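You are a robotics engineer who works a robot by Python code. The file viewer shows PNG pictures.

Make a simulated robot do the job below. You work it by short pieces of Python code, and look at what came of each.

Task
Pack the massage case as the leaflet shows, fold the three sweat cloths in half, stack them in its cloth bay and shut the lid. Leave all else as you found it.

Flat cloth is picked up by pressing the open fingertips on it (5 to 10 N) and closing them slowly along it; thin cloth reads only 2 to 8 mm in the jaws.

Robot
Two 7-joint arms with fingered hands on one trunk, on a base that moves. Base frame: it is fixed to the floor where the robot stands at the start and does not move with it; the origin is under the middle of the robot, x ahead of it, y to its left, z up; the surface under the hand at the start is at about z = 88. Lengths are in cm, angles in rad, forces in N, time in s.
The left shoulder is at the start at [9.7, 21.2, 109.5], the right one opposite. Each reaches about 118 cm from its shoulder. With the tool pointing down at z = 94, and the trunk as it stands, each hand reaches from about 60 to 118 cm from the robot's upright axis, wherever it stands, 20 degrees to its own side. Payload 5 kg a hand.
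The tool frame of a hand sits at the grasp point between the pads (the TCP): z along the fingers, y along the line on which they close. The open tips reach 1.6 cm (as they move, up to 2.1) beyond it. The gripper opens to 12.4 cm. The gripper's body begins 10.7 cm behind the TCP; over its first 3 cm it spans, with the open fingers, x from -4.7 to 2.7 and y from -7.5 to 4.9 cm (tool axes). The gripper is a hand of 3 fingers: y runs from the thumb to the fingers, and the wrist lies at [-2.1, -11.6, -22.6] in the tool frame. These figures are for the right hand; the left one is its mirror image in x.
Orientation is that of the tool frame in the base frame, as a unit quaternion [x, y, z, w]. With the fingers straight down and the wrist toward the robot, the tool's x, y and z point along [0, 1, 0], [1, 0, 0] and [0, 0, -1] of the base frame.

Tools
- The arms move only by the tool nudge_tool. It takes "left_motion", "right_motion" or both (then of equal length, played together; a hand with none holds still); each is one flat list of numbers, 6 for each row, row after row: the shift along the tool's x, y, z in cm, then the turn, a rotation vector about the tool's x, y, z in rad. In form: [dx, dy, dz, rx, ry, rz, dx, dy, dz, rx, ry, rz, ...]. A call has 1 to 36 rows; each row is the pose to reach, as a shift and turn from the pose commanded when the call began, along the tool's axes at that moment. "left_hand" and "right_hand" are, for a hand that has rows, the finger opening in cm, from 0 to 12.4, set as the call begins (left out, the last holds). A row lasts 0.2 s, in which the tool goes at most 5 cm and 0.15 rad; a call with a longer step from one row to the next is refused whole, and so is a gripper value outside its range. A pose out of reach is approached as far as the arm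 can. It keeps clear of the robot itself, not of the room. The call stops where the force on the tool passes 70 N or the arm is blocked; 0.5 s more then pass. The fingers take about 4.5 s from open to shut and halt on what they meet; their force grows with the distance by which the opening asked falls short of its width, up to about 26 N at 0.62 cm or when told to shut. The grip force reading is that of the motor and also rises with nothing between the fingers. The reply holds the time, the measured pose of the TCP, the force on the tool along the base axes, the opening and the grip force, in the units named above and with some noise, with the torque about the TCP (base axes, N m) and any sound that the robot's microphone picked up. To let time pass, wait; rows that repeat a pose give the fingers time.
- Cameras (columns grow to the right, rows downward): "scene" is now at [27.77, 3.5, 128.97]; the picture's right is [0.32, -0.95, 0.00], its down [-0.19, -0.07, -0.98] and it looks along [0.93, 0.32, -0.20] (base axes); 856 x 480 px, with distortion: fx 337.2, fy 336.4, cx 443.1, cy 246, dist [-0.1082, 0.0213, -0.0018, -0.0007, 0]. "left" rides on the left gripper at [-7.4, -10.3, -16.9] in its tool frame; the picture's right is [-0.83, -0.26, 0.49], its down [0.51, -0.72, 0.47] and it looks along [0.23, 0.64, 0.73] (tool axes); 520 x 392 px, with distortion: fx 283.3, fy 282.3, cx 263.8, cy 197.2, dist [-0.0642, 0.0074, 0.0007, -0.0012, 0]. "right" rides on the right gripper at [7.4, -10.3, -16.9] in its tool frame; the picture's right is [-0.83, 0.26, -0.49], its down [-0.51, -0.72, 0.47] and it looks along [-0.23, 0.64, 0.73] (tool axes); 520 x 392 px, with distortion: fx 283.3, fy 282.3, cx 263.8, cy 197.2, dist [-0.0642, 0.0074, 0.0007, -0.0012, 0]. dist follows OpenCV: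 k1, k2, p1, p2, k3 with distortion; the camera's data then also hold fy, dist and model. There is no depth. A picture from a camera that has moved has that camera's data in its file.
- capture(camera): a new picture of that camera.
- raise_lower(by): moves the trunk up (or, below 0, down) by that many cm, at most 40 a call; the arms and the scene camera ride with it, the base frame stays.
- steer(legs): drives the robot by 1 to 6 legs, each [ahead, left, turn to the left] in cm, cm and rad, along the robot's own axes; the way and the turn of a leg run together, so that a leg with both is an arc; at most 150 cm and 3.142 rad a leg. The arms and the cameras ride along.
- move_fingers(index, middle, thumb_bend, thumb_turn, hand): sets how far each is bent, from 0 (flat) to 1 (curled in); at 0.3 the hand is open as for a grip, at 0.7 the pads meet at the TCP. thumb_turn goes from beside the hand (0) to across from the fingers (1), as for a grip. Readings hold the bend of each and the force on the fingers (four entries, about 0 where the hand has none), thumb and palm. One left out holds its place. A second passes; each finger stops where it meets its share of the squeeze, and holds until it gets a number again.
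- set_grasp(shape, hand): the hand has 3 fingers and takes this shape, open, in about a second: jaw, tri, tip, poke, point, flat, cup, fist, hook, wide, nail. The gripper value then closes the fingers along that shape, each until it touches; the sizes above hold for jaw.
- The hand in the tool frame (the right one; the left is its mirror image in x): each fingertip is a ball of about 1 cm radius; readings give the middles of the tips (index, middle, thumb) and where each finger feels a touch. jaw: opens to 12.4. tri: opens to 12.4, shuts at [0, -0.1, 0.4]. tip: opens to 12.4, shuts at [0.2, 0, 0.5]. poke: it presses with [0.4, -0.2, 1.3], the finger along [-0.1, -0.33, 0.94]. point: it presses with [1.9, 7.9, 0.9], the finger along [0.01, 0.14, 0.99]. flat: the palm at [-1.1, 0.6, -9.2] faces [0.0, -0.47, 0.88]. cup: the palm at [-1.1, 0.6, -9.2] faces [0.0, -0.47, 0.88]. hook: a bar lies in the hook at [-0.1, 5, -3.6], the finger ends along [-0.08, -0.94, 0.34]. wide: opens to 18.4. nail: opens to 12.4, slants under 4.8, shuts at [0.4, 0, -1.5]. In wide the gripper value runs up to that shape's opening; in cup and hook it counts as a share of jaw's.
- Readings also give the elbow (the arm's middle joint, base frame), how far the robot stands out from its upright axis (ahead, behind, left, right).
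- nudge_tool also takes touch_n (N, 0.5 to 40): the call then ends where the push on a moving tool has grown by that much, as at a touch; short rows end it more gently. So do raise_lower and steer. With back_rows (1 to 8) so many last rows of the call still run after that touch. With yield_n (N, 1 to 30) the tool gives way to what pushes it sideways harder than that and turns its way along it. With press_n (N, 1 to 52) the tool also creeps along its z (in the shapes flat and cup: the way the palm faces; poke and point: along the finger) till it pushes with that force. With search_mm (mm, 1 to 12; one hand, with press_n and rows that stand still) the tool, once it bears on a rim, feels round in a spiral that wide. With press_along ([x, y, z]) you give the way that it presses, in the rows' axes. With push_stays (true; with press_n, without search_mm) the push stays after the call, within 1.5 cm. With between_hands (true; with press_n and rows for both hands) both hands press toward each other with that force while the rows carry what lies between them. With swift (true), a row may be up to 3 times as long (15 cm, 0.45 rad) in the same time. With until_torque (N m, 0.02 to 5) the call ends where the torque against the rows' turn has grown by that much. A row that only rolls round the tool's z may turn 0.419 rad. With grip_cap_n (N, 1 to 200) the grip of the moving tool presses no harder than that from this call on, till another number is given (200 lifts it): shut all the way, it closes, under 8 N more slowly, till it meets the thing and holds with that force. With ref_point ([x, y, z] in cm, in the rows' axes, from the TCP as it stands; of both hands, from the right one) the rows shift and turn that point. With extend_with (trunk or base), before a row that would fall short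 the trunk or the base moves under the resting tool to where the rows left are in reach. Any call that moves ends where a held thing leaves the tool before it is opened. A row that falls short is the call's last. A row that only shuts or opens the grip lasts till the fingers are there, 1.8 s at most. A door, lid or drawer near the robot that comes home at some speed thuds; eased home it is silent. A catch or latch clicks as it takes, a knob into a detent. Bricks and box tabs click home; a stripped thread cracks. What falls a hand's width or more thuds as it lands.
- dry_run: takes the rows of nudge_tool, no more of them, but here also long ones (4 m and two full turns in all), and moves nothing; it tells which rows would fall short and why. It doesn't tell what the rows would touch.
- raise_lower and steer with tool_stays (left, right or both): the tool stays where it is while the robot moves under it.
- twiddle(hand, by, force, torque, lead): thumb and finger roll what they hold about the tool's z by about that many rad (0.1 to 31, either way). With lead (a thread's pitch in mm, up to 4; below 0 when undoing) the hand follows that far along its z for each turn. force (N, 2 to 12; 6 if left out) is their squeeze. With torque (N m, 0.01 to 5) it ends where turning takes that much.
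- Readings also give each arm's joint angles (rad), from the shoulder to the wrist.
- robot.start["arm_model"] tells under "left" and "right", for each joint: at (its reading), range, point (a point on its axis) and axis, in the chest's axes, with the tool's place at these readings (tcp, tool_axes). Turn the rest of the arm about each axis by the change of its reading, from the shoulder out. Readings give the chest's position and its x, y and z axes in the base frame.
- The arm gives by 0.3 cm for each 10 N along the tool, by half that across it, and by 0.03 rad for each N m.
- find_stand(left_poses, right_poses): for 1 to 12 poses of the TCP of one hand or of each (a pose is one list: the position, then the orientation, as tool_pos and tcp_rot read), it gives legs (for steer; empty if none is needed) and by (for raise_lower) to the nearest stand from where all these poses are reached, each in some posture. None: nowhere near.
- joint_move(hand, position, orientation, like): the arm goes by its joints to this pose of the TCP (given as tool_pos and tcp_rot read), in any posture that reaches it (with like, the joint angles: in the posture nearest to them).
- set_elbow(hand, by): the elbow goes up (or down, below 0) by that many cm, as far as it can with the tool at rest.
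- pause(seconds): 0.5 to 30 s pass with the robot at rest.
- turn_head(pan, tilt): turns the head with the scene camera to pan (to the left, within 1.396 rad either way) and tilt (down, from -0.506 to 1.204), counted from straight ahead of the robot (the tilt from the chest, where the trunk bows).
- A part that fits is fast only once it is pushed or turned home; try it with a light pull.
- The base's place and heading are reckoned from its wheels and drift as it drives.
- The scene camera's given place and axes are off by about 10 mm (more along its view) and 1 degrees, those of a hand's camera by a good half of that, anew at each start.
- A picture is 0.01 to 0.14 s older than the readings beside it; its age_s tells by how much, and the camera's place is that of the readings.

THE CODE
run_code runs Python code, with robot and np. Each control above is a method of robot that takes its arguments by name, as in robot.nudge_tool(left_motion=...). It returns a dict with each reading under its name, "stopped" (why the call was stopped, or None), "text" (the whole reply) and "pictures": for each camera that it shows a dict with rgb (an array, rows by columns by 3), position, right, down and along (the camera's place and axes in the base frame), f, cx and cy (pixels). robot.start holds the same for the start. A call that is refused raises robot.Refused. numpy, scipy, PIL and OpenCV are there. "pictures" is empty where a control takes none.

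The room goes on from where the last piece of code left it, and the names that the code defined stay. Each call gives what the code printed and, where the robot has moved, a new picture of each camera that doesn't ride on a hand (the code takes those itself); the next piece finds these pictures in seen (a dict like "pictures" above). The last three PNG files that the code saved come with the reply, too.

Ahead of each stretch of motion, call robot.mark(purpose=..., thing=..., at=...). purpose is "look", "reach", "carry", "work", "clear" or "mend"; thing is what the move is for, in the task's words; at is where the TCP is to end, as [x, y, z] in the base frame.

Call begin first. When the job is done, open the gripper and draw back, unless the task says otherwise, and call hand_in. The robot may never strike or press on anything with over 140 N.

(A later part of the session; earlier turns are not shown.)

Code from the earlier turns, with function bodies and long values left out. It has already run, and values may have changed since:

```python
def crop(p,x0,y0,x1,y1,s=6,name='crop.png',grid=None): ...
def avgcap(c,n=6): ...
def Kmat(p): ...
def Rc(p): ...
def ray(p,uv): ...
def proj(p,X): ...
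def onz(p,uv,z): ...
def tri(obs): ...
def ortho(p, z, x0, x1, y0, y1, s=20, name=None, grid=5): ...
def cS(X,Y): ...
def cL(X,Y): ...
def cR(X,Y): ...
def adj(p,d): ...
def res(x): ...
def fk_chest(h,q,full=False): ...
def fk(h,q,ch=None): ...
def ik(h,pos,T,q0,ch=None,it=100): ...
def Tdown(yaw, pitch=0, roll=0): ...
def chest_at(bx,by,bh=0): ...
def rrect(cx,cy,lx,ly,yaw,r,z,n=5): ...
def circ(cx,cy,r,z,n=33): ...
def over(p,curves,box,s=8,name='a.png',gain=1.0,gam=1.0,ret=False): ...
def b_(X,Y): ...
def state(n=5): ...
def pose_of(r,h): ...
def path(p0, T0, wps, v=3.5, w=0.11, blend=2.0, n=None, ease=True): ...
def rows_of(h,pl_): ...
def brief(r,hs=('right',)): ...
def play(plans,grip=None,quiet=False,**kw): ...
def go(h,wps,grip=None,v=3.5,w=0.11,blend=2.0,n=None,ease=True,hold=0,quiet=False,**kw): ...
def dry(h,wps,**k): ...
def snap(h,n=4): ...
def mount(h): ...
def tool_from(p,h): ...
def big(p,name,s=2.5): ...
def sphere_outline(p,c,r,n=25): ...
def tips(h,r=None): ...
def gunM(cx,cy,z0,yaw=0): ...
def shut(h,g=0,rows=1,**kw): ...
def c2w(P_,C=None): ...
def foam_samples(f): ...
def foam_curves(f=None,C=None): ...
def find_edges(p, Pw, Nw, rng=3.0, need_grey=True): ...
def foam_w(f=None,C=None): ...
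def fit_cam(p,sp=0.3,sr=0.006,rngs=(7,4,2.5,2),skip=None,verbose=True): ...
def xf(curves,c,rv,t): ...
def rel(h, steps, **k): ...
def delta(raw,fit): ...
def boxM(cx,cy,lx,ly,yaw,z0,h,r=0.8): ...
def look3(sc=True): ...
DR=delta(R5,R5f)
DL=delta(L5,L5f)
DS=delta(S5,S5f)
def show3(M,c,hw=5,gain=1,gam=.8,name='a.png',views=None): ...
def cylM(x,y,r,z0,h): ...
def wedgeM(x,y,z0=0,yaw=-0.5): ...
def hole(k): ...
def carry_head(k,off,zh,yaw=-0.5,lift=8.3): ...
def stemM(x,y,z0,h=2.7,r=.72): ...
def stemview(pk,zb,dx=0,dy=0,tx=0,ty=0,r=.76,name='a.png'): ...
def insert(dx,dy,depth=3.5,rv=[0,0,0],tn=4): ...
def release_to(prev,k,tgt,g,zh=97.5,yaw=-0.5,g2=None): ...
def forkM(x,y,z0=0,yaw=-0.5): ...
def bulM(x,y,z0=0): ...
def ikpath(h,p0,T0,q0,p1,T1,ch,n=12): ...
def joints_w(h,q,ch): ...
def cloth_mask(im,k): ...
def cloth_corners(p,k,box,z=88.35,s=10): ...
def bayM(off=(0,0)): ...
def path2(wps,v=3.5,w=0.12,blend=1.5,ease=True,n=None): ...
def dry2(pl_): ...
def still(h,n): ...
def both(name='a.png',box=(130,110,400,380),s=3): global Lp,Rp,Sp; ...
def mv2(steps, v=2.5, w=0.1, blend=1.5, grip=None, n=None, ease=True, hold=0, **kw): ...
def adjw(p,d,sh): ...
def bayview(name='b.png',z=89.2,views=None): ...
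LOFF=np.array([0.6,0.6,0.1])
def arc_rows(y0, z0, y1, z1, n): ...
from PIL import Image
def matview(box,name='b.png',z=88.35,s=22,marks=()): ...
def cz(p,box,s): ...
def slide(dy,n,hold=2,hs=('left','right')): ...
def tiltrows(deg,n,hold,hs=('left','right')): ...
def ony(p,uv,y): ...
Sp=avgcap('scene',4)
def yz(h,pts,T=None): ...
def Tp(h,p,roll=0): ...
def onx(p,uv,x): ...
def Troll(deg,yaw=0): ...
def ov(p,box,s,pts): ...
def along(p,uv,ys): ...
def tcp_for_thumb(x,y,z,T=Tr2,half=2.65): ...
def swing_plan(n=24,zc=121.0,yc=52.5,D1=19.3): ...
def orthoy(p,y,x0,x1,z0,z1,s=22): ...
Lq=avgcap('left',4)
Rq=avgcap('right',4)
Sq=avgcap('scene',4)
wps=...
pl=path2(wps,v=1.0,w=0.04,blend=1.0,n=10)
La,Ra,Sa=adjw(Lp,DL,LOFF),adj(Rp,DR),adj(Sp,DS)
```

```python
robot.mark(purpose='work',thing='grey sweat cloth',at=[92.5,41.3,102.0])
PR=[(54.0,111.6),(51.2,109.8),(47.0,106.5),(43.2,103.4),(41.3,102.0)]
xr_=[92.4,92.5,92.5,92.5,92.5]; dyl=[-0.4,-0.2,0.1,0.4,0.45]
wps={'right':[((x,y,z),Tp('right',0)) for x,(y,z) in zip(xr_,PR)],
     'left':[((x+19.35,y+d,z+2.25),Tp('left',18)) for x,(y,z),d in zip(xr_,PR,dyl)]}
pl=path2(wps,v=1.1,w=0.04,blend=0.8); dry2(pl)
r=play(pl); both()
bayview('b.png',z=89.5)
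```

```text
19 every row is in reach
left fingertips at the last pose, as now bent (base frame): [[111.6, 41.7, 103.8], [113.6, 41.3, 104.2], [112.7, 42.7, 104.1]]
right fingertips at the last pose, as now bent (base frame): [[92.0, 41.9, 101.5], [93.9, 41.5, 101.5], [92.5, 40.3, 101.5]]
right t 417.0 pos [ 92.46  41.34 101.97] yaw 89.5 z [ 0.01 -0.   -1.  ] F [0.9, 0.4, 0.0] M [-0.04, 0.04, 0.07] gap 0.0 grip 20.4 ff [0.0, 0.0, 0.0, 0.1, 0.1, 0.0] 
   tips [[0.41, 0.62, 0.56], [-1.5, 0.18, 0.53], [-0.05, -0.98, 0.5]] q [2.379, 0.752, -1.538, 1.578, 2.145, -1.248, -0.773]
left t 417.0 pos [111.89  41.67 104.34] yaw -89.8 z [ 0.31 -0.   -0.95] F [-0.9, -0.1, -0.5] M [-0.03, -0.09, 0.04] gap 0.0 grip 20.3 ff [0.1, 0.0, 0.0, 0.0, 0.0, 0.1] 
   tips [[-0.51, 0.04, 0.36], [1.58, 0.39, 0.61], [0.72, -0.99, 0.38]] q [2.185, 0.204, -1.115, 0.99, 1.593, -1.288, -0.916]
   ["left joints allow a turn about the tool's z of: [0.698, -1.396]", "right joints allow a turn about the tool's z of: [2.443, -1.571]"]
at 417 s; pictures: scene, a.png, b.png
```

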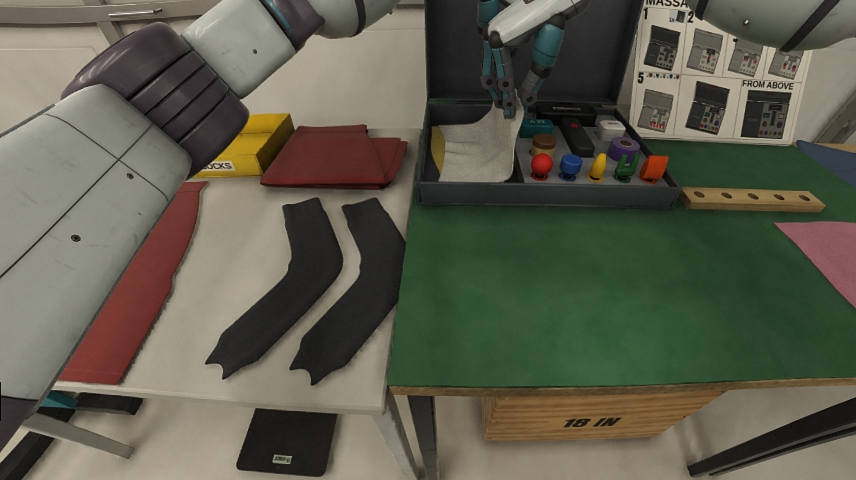

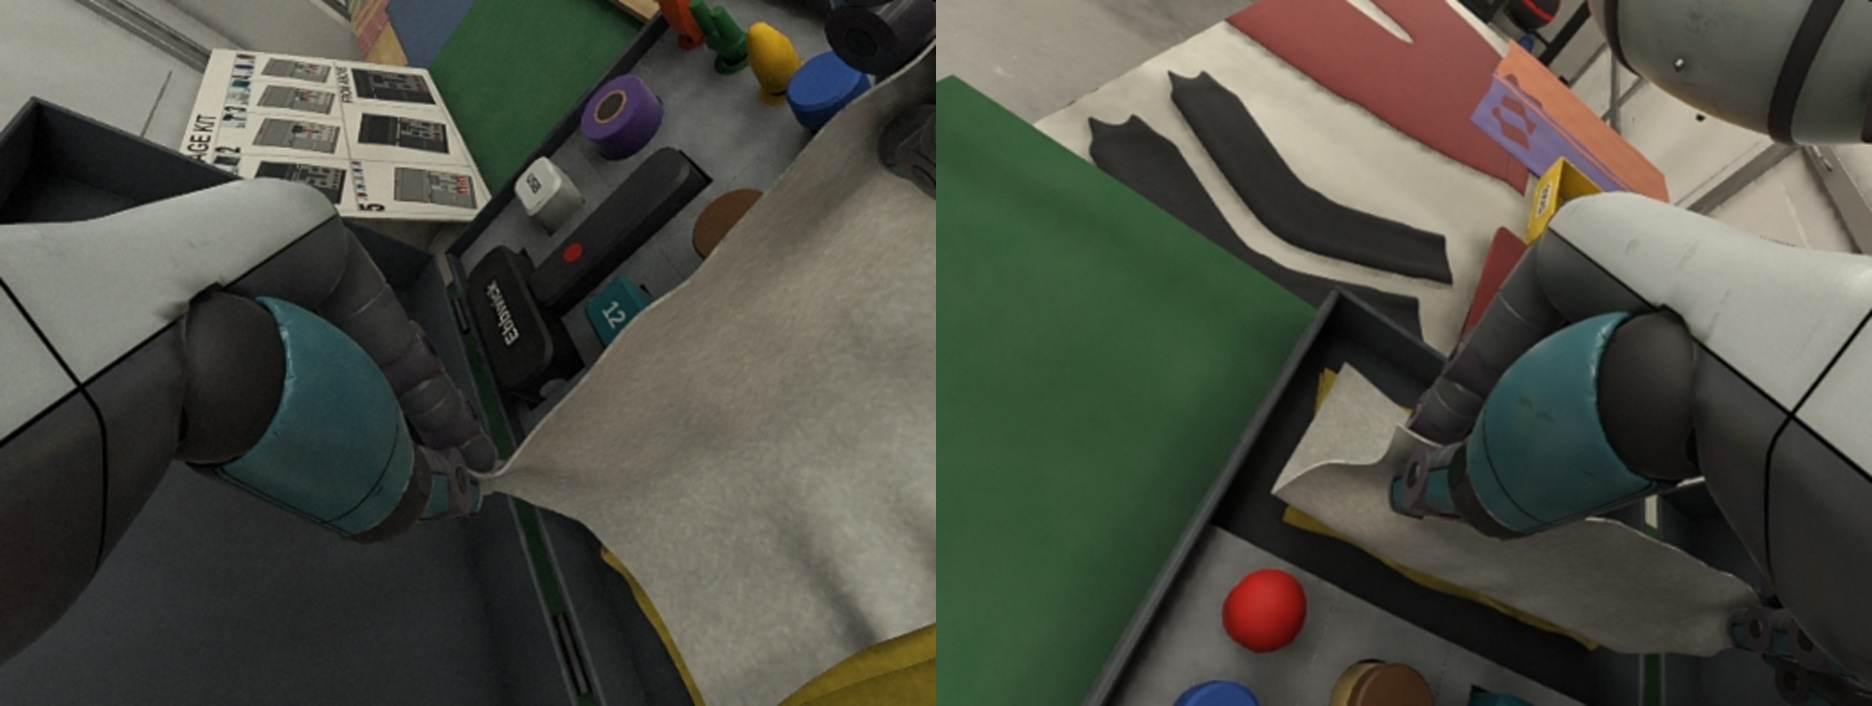

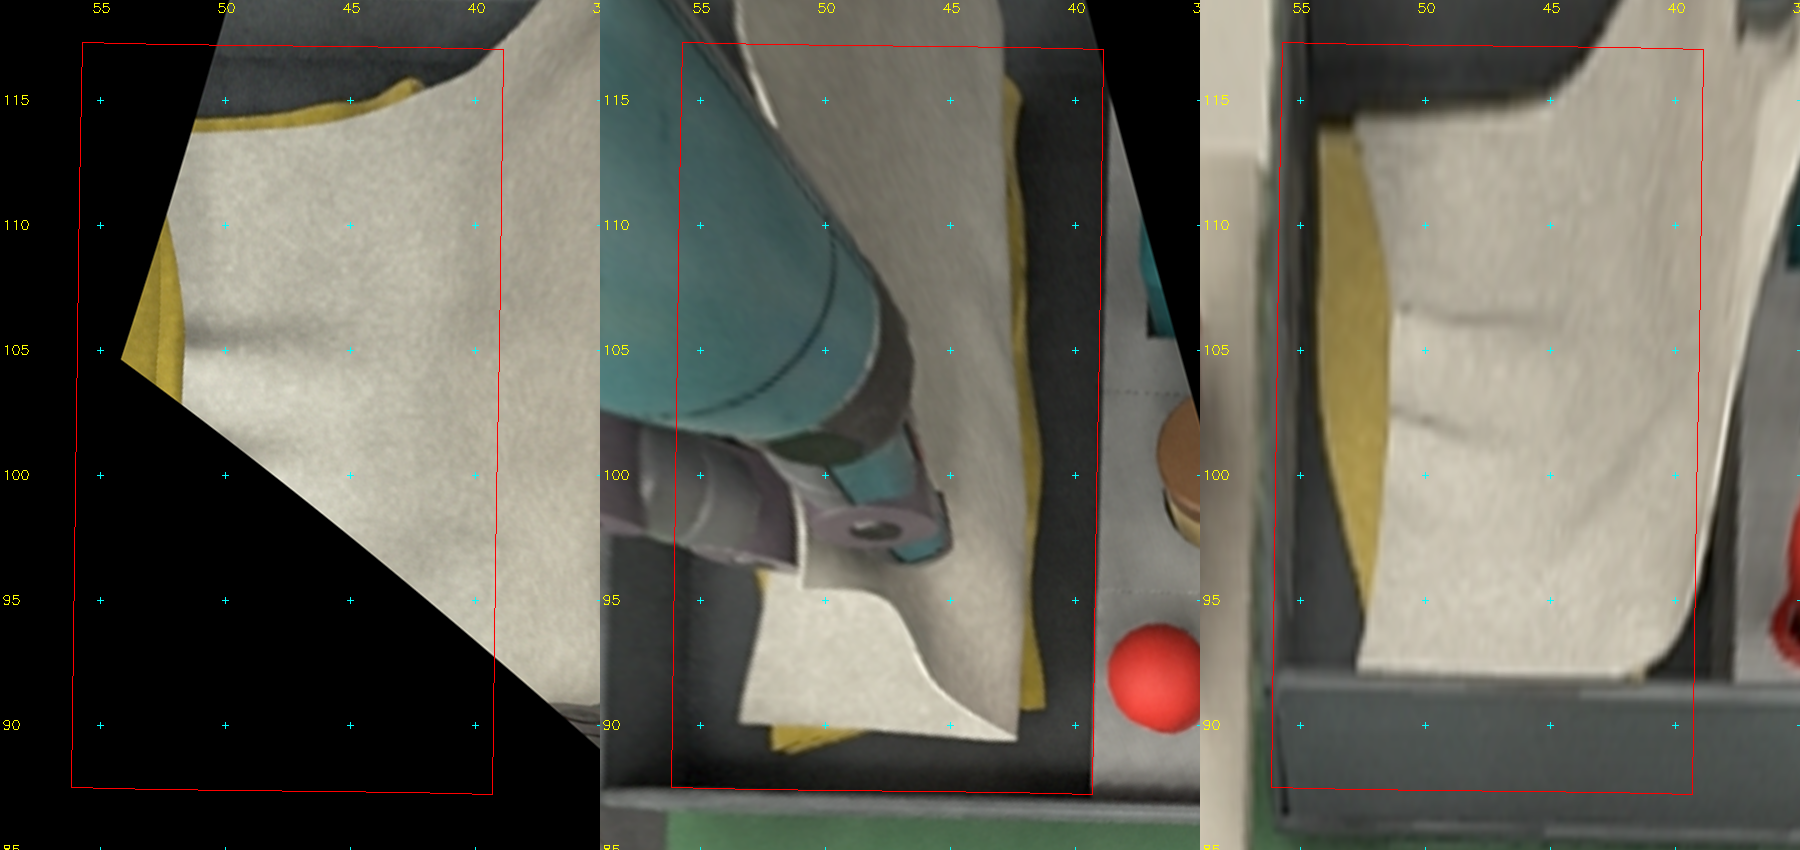

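```python
robot.mark(purpose='work',thing='grey sweat cloth',at=[92.3,50.1,93.0])
R_=[(44.5,101.0,-4),(47.5,98.7,-10),(49.5,95.8,-16),(50.1,93.0,-20)]
L_=[(45.6,103.0,-2),(49.3,100.2,-5),(51.7,96.6,-8),(52.4,93.5,-10)]
wps={'right':[((92.4,y,z),Tp('right',0,ro)) for y,z,ro in R_],
     'left':[((111.75,y,z),Tp('left',18,ro)) for y,z,ro in L_]}
pl=path2(wps,v=1.2,w=0.04,blend=0.8); dry2(pl)
print([round(np.linalg.norm(a[0]-b[0]),2) for a,b in zip(pl['left'],pl['right'])])
r=play(pl); both()
bayview('b.png',z=89.8)
```

```text
16 every row is in reach
left fingertips at the last pose, as now bent (base frame): [[111.4, 52.4, 92.9], [113.5, 51.9, 93.5], [112.6, 53.4, 93.1]]
right fingertips at the last pose, as now bent (base frame): [[91.9, 50.4, 92.3], [93.8, 50.1, 92.5], [92.4, 48.9, 92.9]]
[np.float64(19.57), np.float64(19.55), np.float64(19.52), np.float64(19.5), np.float64(19.49), np.float64(19.48), np.float64(19.48), np.float64(19.49), np.float64(19.49), np.float64(19.49), np.float64(19.49), np.float64(19.49), np.float64(19.49), np.float64(19.49), np.float64(19.49), np.float64(19.49)]
right t 420.7 pos [92.3  50.1  93.02] yaw 90.3 z [-0.   -0.34 -0.94] F [1.5, 0.3, 0.2] M [0.05, -0.09, 0.02] gap 0.0 grip 19.8 ff [0.0, 0.1, 0.1, 0.0, 0.1, 0.1] 
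   tips [[0.41, 0.62, 0.56], [-1.53, 0.28, 0.53], [-0.23, -0.9, 0.47]] q [2.423, 0.483, -1.728, 1.543, 1.939, -1.278, -0.574]
left t 420.7 pos [111.74  52.44  93.53] yaw -93.0 z [ 0.3  -0.17 -0.94] F [-2.5, -0.8, -0.1] M [0.04, -0.09, 0.09] gap 0.0 grip 19.9 ff [0.0, 0.0, 0.0, 0.1, 0.0, 0.1] 
   tips [[-0.51, 0.04, 0.36], [1.51, 0.33, 0.61], [0.72, -0.99, 0.38]] q [1.955, 0.422, -1.011, 1.141, 1.71, -1.197, -1.121]
   ["left joints allow a turn about the tool's z of: [1.745, -1.571]", "right joints allow a turn about the tool's z of: [2.269, -1.396]"]
at 421 s; pictures: scene, a.png, b.png
```

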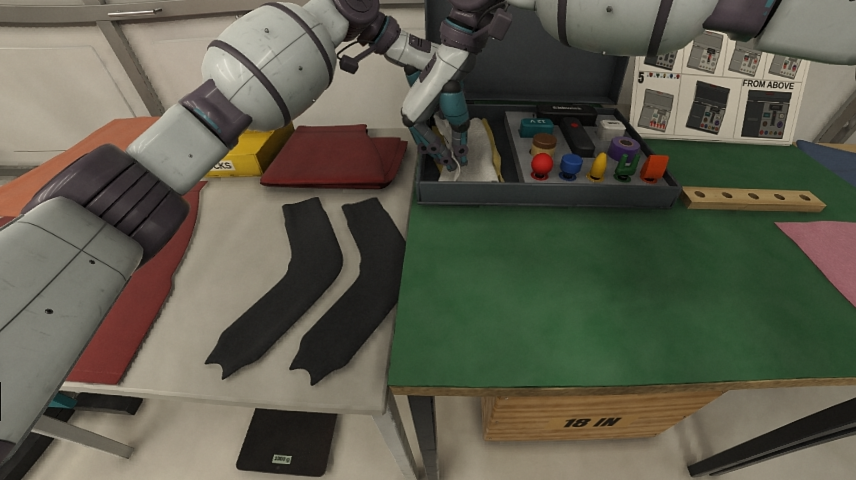

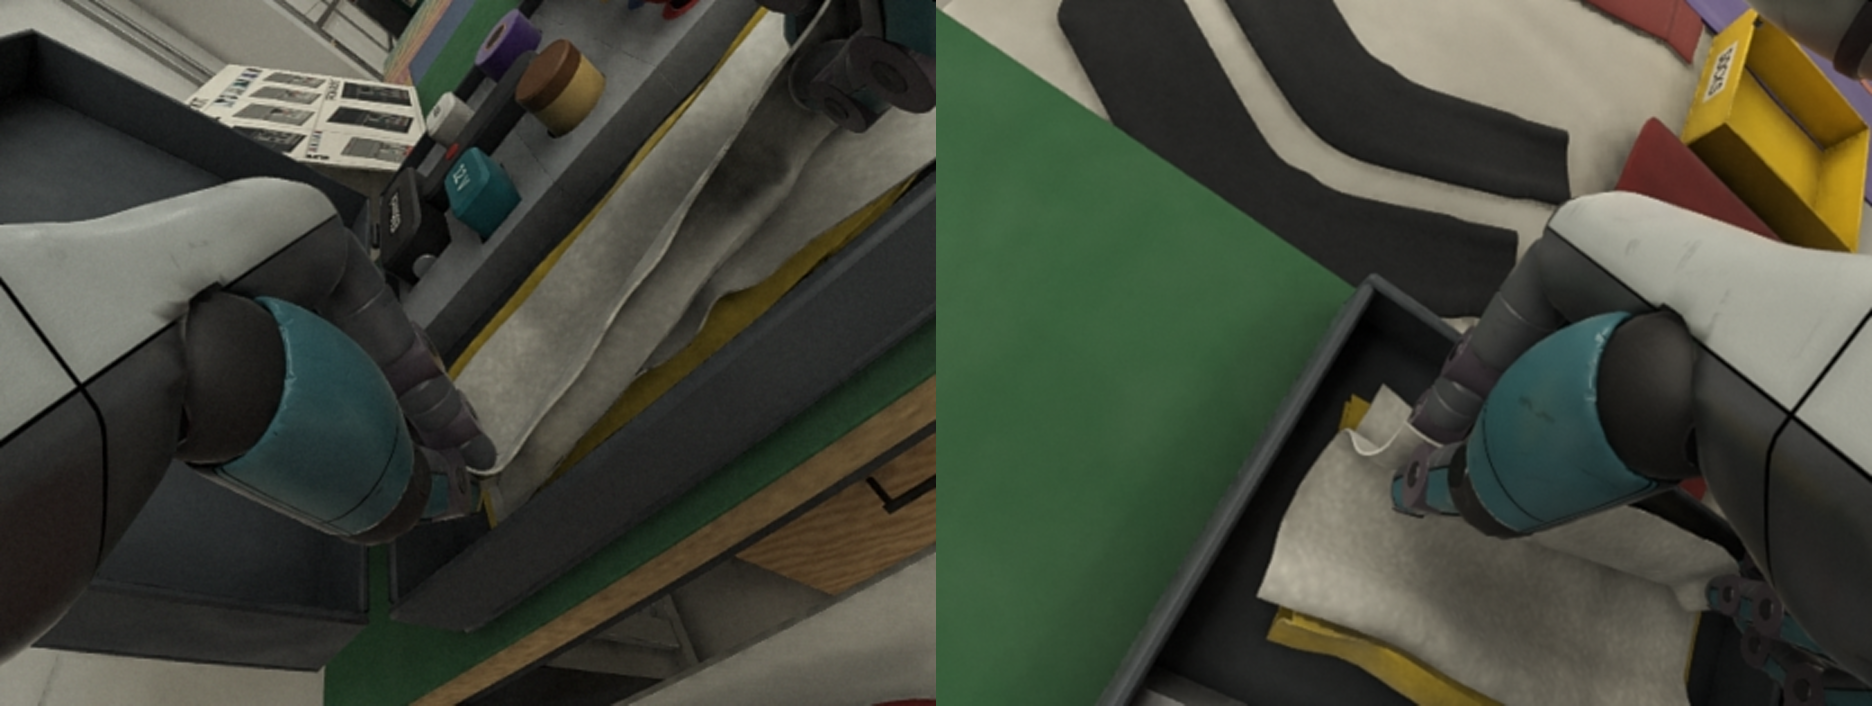

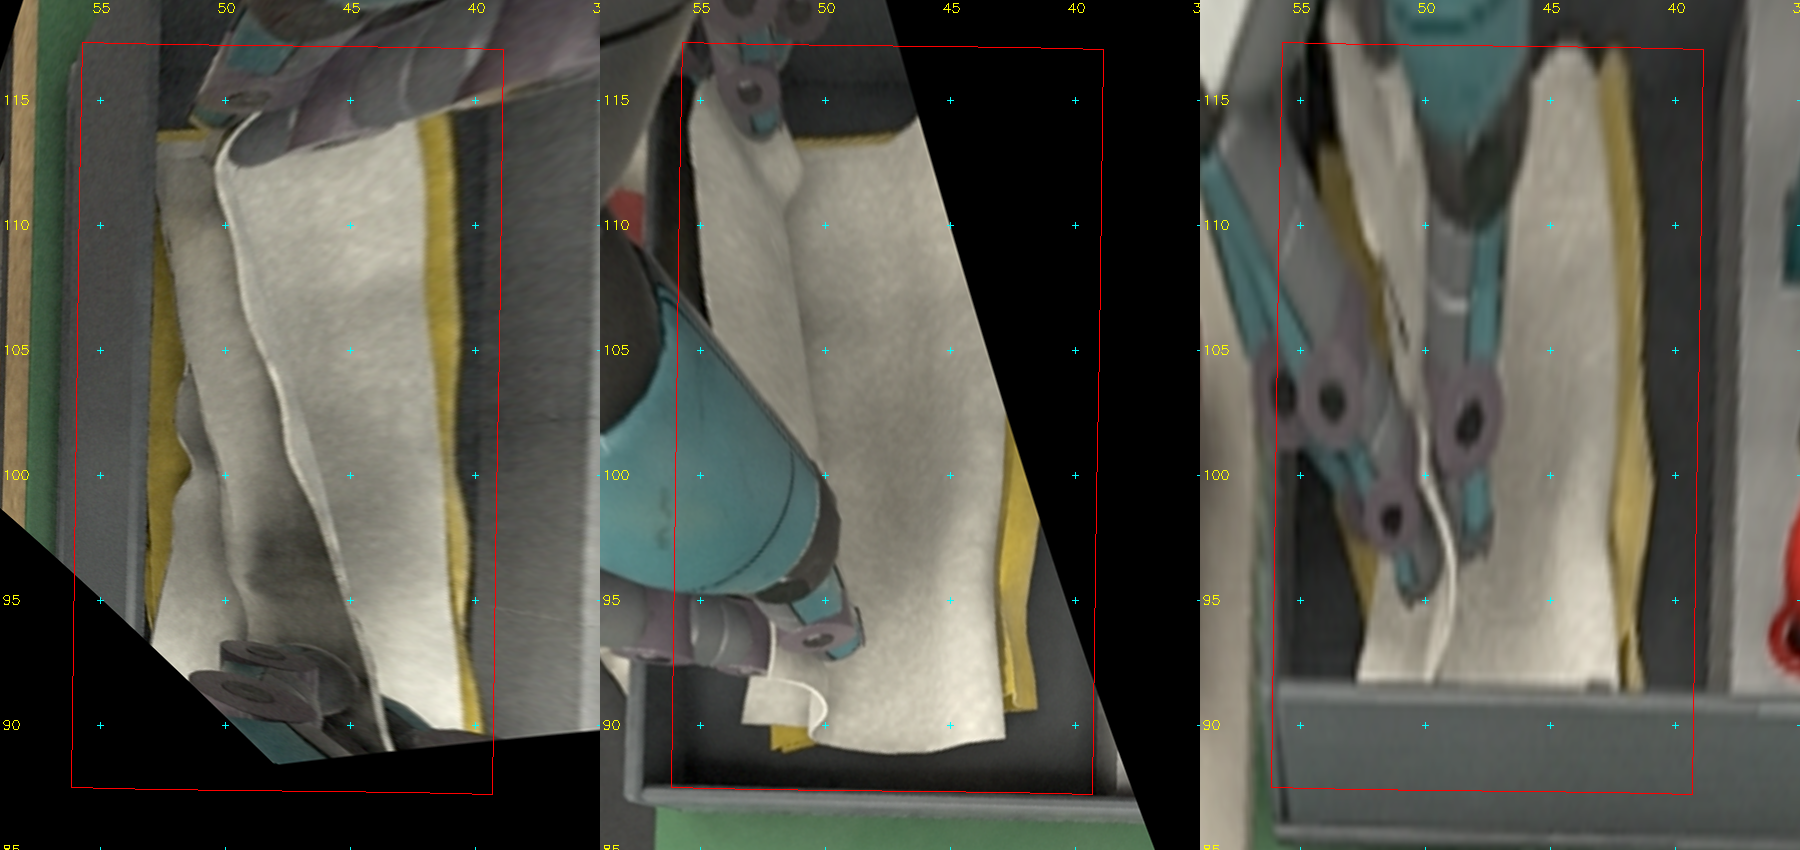

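```python
Lq=avgcap('left',4); Rq=avgcap('right',4); Sq=avgcap('scene',4)
La,Ra,Sa=adjw(Lq,DL,LOFF),adj(Rq,DR),adj(Sq,DS)
Image.fromarray(np.hstack([cz(Rq,(160,200,320,392),5),cz(Sq,(415,100,535,196),10)])).save('c.png')
Image.fromarray(cz(Lq,(230,0,520,310),4)).save('d.png')
print(La['position'],Ra['position'],Sa['position'])
```

```text
[ 99.76  64.94 104.81] [ 84.96  46.38 112.47] [ 43.01  51.92 123.11]
at 421 s; pictures: c.png, d.png
```

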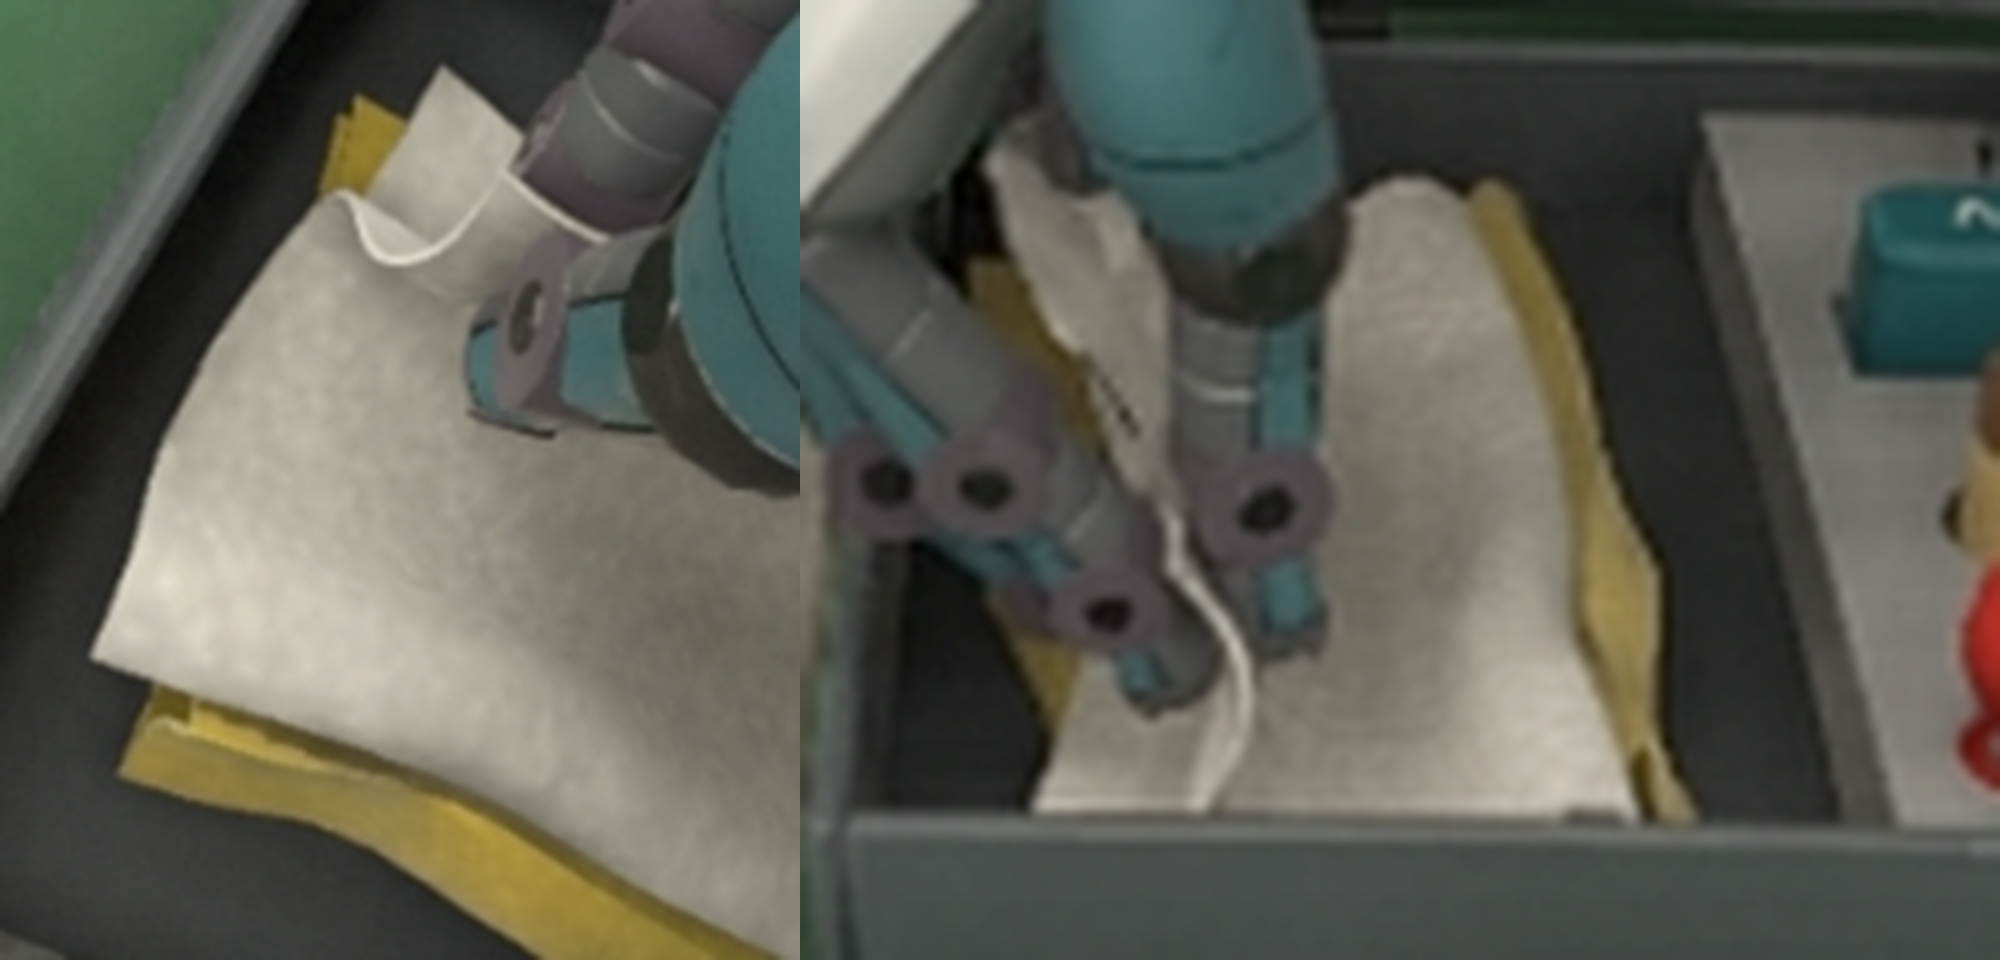

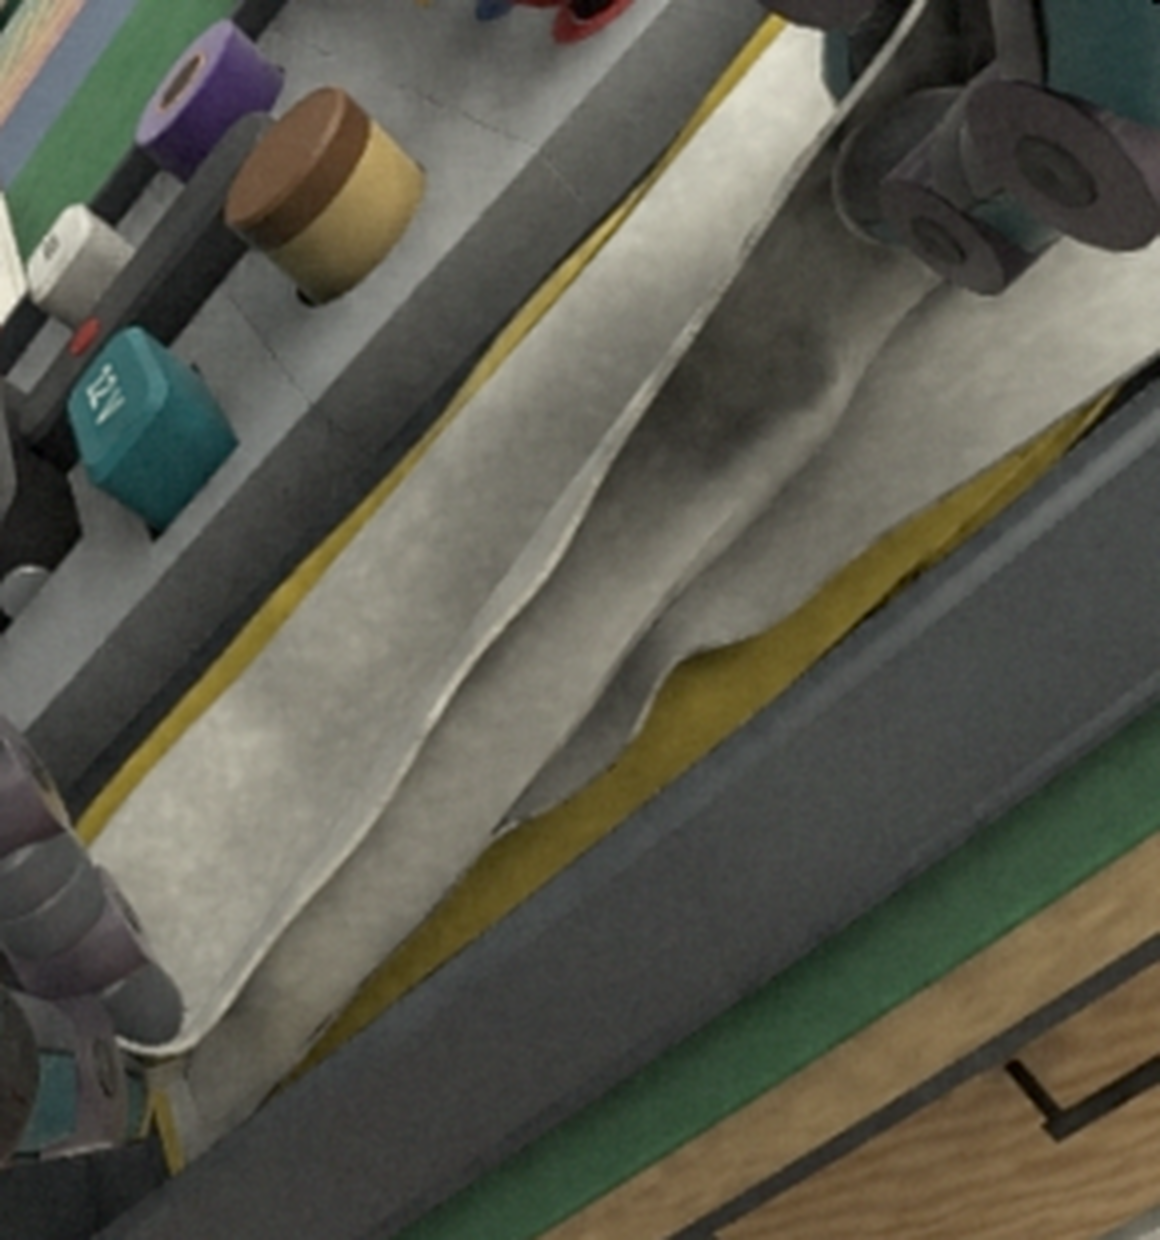

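```python
def greymask(p):
    a=p['rgb'].astype(float); return a
# fold silhouettes: left cam (zoom d.png), scene (zoom c.png), right cam
Lf=np.array([(790,25),(700,135),(640,205),(540,315),(440,430),(340,555),(240,675),(160,765),(92,843)])/4+[230,0]
Sf=np.array([(1640,812),(1600,700),(1572,620),(1562,480),(1540,370),(1505,285),(1470,215),(1440,183)])-[800,0]; Sf=Sf/10+[415,100]
Rf=np.array([(92,655),(200,700),(400,765),(500,825),(650,905),(750,955)])/5+[160,200]
def curve_on(p,uvs,z): return np.array([onz(p,uv,z) for uv in uvs])
for z in (90.5,91,91.5,92,92.5):
    a=curve_on(La,Lf,z); b=curve_on(Sa,Sf,z); c=curve_on(Ra,Rf,z)
    xs=[90,94,98,102,106,110,113]
    f=lambda q:np.interp(xs,q[np.argsort(q[:,0]),0],q[np.argsort(q[:,0]),1],left=np.nan,right=np.nan).round(1)
    print(z,'L',f(a),'\n     S',f(b),'\n     R',f(c))
Image.fromarray(cz(Rq,(340,260,500,392),7)).save('c.png')
```

```text
90.5 L [ nan 42.2 42.3 42.6 43.1 43.3 43.5] 
     S [ nan 42.6 42.7 42.5 42.4 42.7 43.1] 
     R [43.  43.3 43.   nan  nan  nan  nan]
91 L [ nan 43.  43.1 43.4 43.9 44.1  nan] 
     S [42.5 42.8 42.8 42.6 42.6 43.  43.5] 
     R [43.  43.3 43.   nan  nan  nan  nan]
91.5 L [ nan 43.7 43.9 44.2 44.7 44.9  nan] 
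     S [42.7 43.  42.9 42.7 42.8 43.3  nan] 
     R [43.1 43.4 43.1  nan  nan  nan  nan]
92 L [ nan 44.5 44.6 45.  45.5 45.7  nan] 
     S [42.9 43.2 43.  42.9 43.1 43.5  nan] 
     R [43.2 43.5 43.1  nan  nan  nan  nan]
92.5 L [ nan 45.3 45.4 45.8 46.2 46.4  nan] 
     S [43.1 43.3 43.1 43.  43.3 44.   nan] 
     R [43.3 43.5 43.2  nan  nan  nan  nan]
at 421 s; pictures: c.png
```

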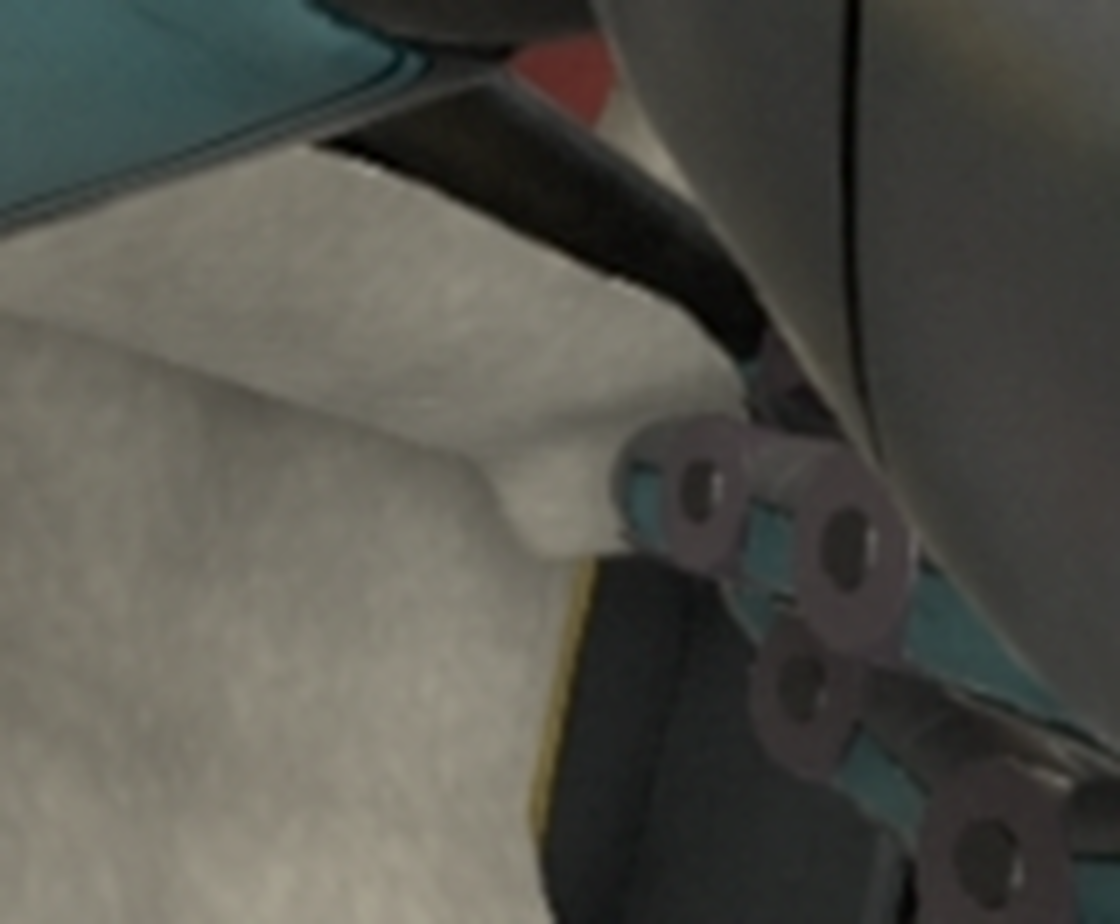

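```python
robot.mark(purpose='mend',thing='grey sweat cloth',at=[92.4,59.2,112.9])
R_=[(49.3,99.5,-10),(51.5,110,0),(53.5,116.3,0),(59.0,116.3,0),(59.2,112.9,0)]
L_=[(50.4,101.5,-5),(51.8,112.3,0),(53.3,118.6,0),(58.4,118.6,0),(58.5,115.2,0)]
wps={'right':[((92.4,y,z),Tp('right',0,ro)) for y,z,ro in R_],
     'left':[((111.8,y,z),Tp('left',18,ro)) for y,z,ro in L_]}
p1=path2({h:wps[h][:4] for h in wps},v=1.5,w=0.05,blend=1.2)
pl={h:p1[h]+path(*p1[h][-1],wps[h][4:],1.0,0.05,0,5) for h in wps}
dry2(pl)
print([round(np.linalg.norm(a[0]-b[0]),2) for a,b in zip(pl['left'],pl['right'])])
```

```text
28 every row is in reach
left fingertips at the last pose, as now bent (base frame): [[111.5, 58.5, 114.6], [113.6, 58.2, 115.1], [112.7, 59.5, 115.0]]
right fingertips at the last pose, as now bent (base frame): [[92.0, 59.7, 112.4], [93.9, 59.4, 112.4], [92.6, 58.2, 112.4]]
[np.float64(19.58), np.float64(19.55), np.float64(19.52), np.float64(19.5), np.float64(19.47), np.float64(19.44), np.float64(19.43), np.float64(19.43), np.float64(19.43), np.float64(19.43), np.float64(19.43), np.float64(19.43), np.float64(19.44), np.float64(19.44), np.float64(19.45), np.float64(19.46), np.float64(19.47), np.float64(19.5), np.float64(19.54), np.float64(19.55), np.float64(19.55), np.float64(19.55), np.float64(19.55), np.float64(19.55), np.float64(19.55), np.float64(19.55), np.float64(19.55), np.float64(19.55)]
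at 421 s; pictures: scene
```

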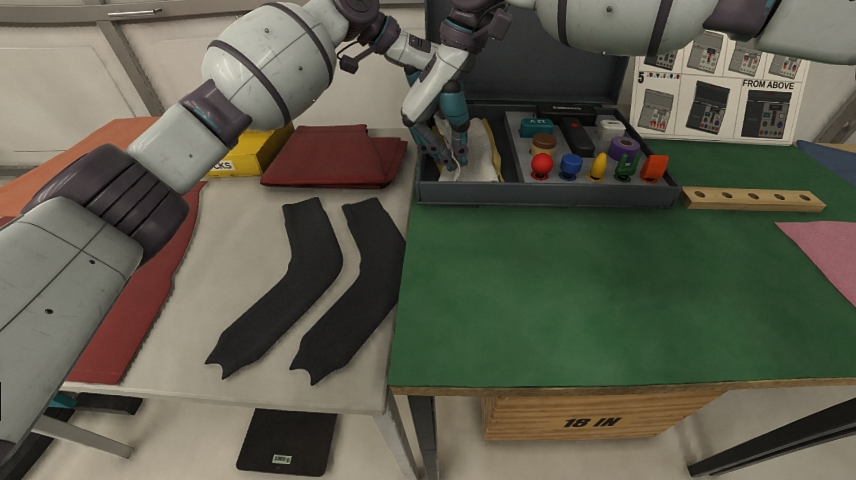

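```python
r=play(pl); both()
La,Ra,Sa=adjw(Lp,DL,LOFF),adj(Rp,DR),adj(Sp,DS)
Image.fromarray(np.hstack([orthoy(p,58.5,84,120,85,121) for p in (La,Ra)]+[cz(Sp,(385,10,490,208),4)])).save('e.png')
```

```text
right t 426.8 pos [ 92.42  59.25 112.93] yaw 90.0 z [ 0.  0. -1.] F [1.8, 0.0, 0.1] M [-0.01, 0.01, 0.06] gap 0.0 grip 20.4 ff [0.0, 0.0, 0.0, 0.0, 0.0, 0.0] 
   tips [[0.41, 0.52, 0.51], [-1.46, 0.21, 0.54], [-0.11, -0.98, 0.52]] q [2.515, 0.424, -1.511, 1.393, 2.178, -1.26, -0.585]
left t 426.8 pos [111.89  58.46 115.23] yaw -90.0 z [ 0.31  0.   -0.95] F [-2.2, -0.3, -0.8] M [-0.02, -0.1, 0.06] gap 0.0 grip 19.7 ff [0.0, 0.0, 0.0, 0.0, 0.0, 0.0] 
   tips [[-0.51, 0.04, 0.36], [1.59, 0.4, 0.68], [0.72, -0.99, 0.38]] q [2.3, 0.374, -1.044, 0.944, 1.702, -1.492, -1.047]
   ["left joints allow a turn about the tool's z of: [0.698, -1.222]", "right joints allow a turn about the tool's z of: [2.094, -1.222]"]
at 427 s; pictures: scene, a.png
```

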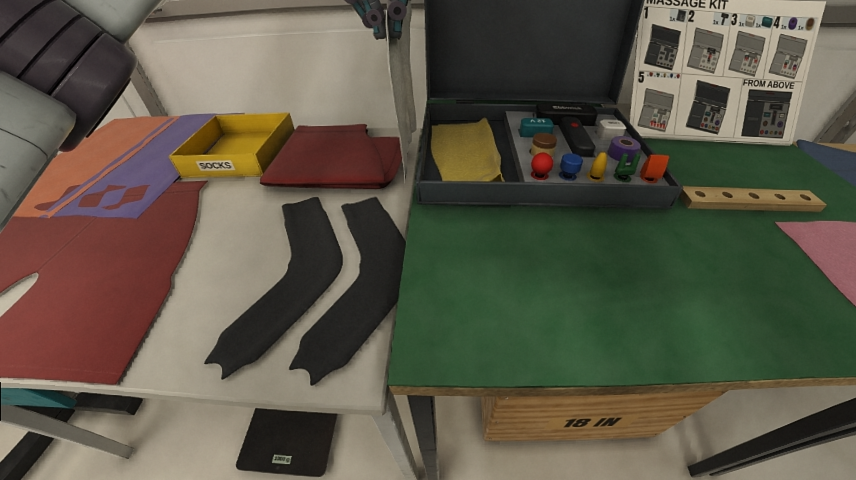

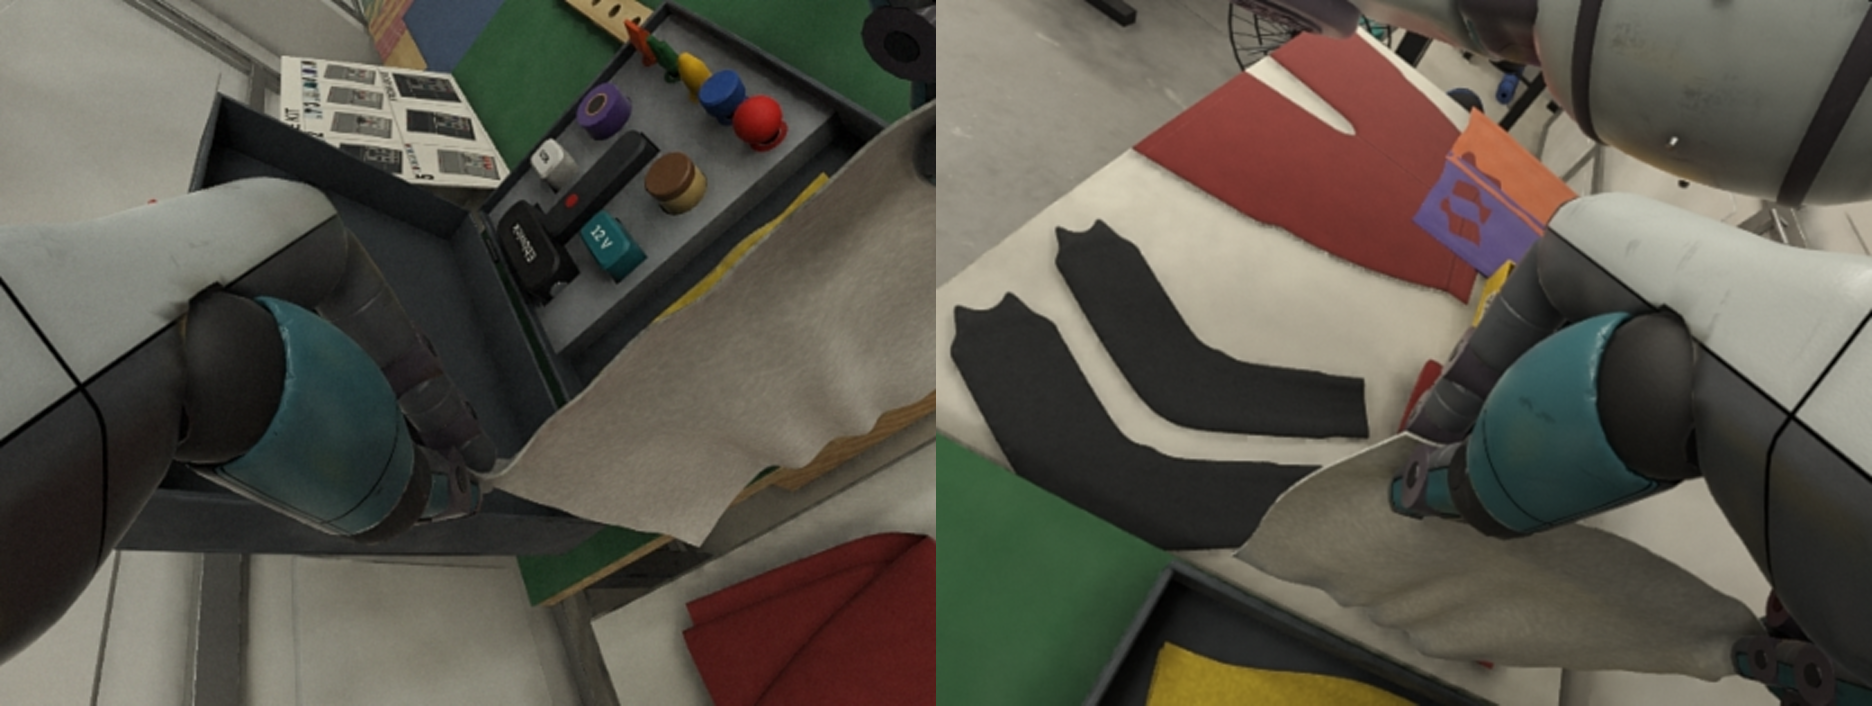

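```python
both()
La,Ra,Sa=adjw(Lp,DL,LOFF),adj(Rp,DR),adj(Sp,DS)
Image.fromarray(np.hstack([orthoy(p,58.5,84,120,85,121) for p in (La,Ra)]+[cz(Sp,(345,0,445,198),4)])).save('e.png')
print(tri([(Ra,((1234-936)/1.8,556/1.8)),(Sa,(404.5,183.5))]))
for y in (58.5,59,59.5): print(ony(La,(699/1.8,547/1.8),y), (proj(Sa,ony(La,(699/1.8,547/1.8),y))-[345,0])*4)
print(ony(Ra,((1406-936)/1.8,434/1.8),59.2))
```

```text
(array([90.53, 58.5 , 90.11]), [array([-0.6,  1.1]), array([-0.9, -0.2])])
[115.37  58.5   86.35] [274.56 539.98]
[114.54  59.    88.52] [262.41 511.52]
[113.72  59.5   90.69] [249.62 481.55]
[ 90.86  59.2  114.59]
at 427 s; pictures: a.png, e.png
```

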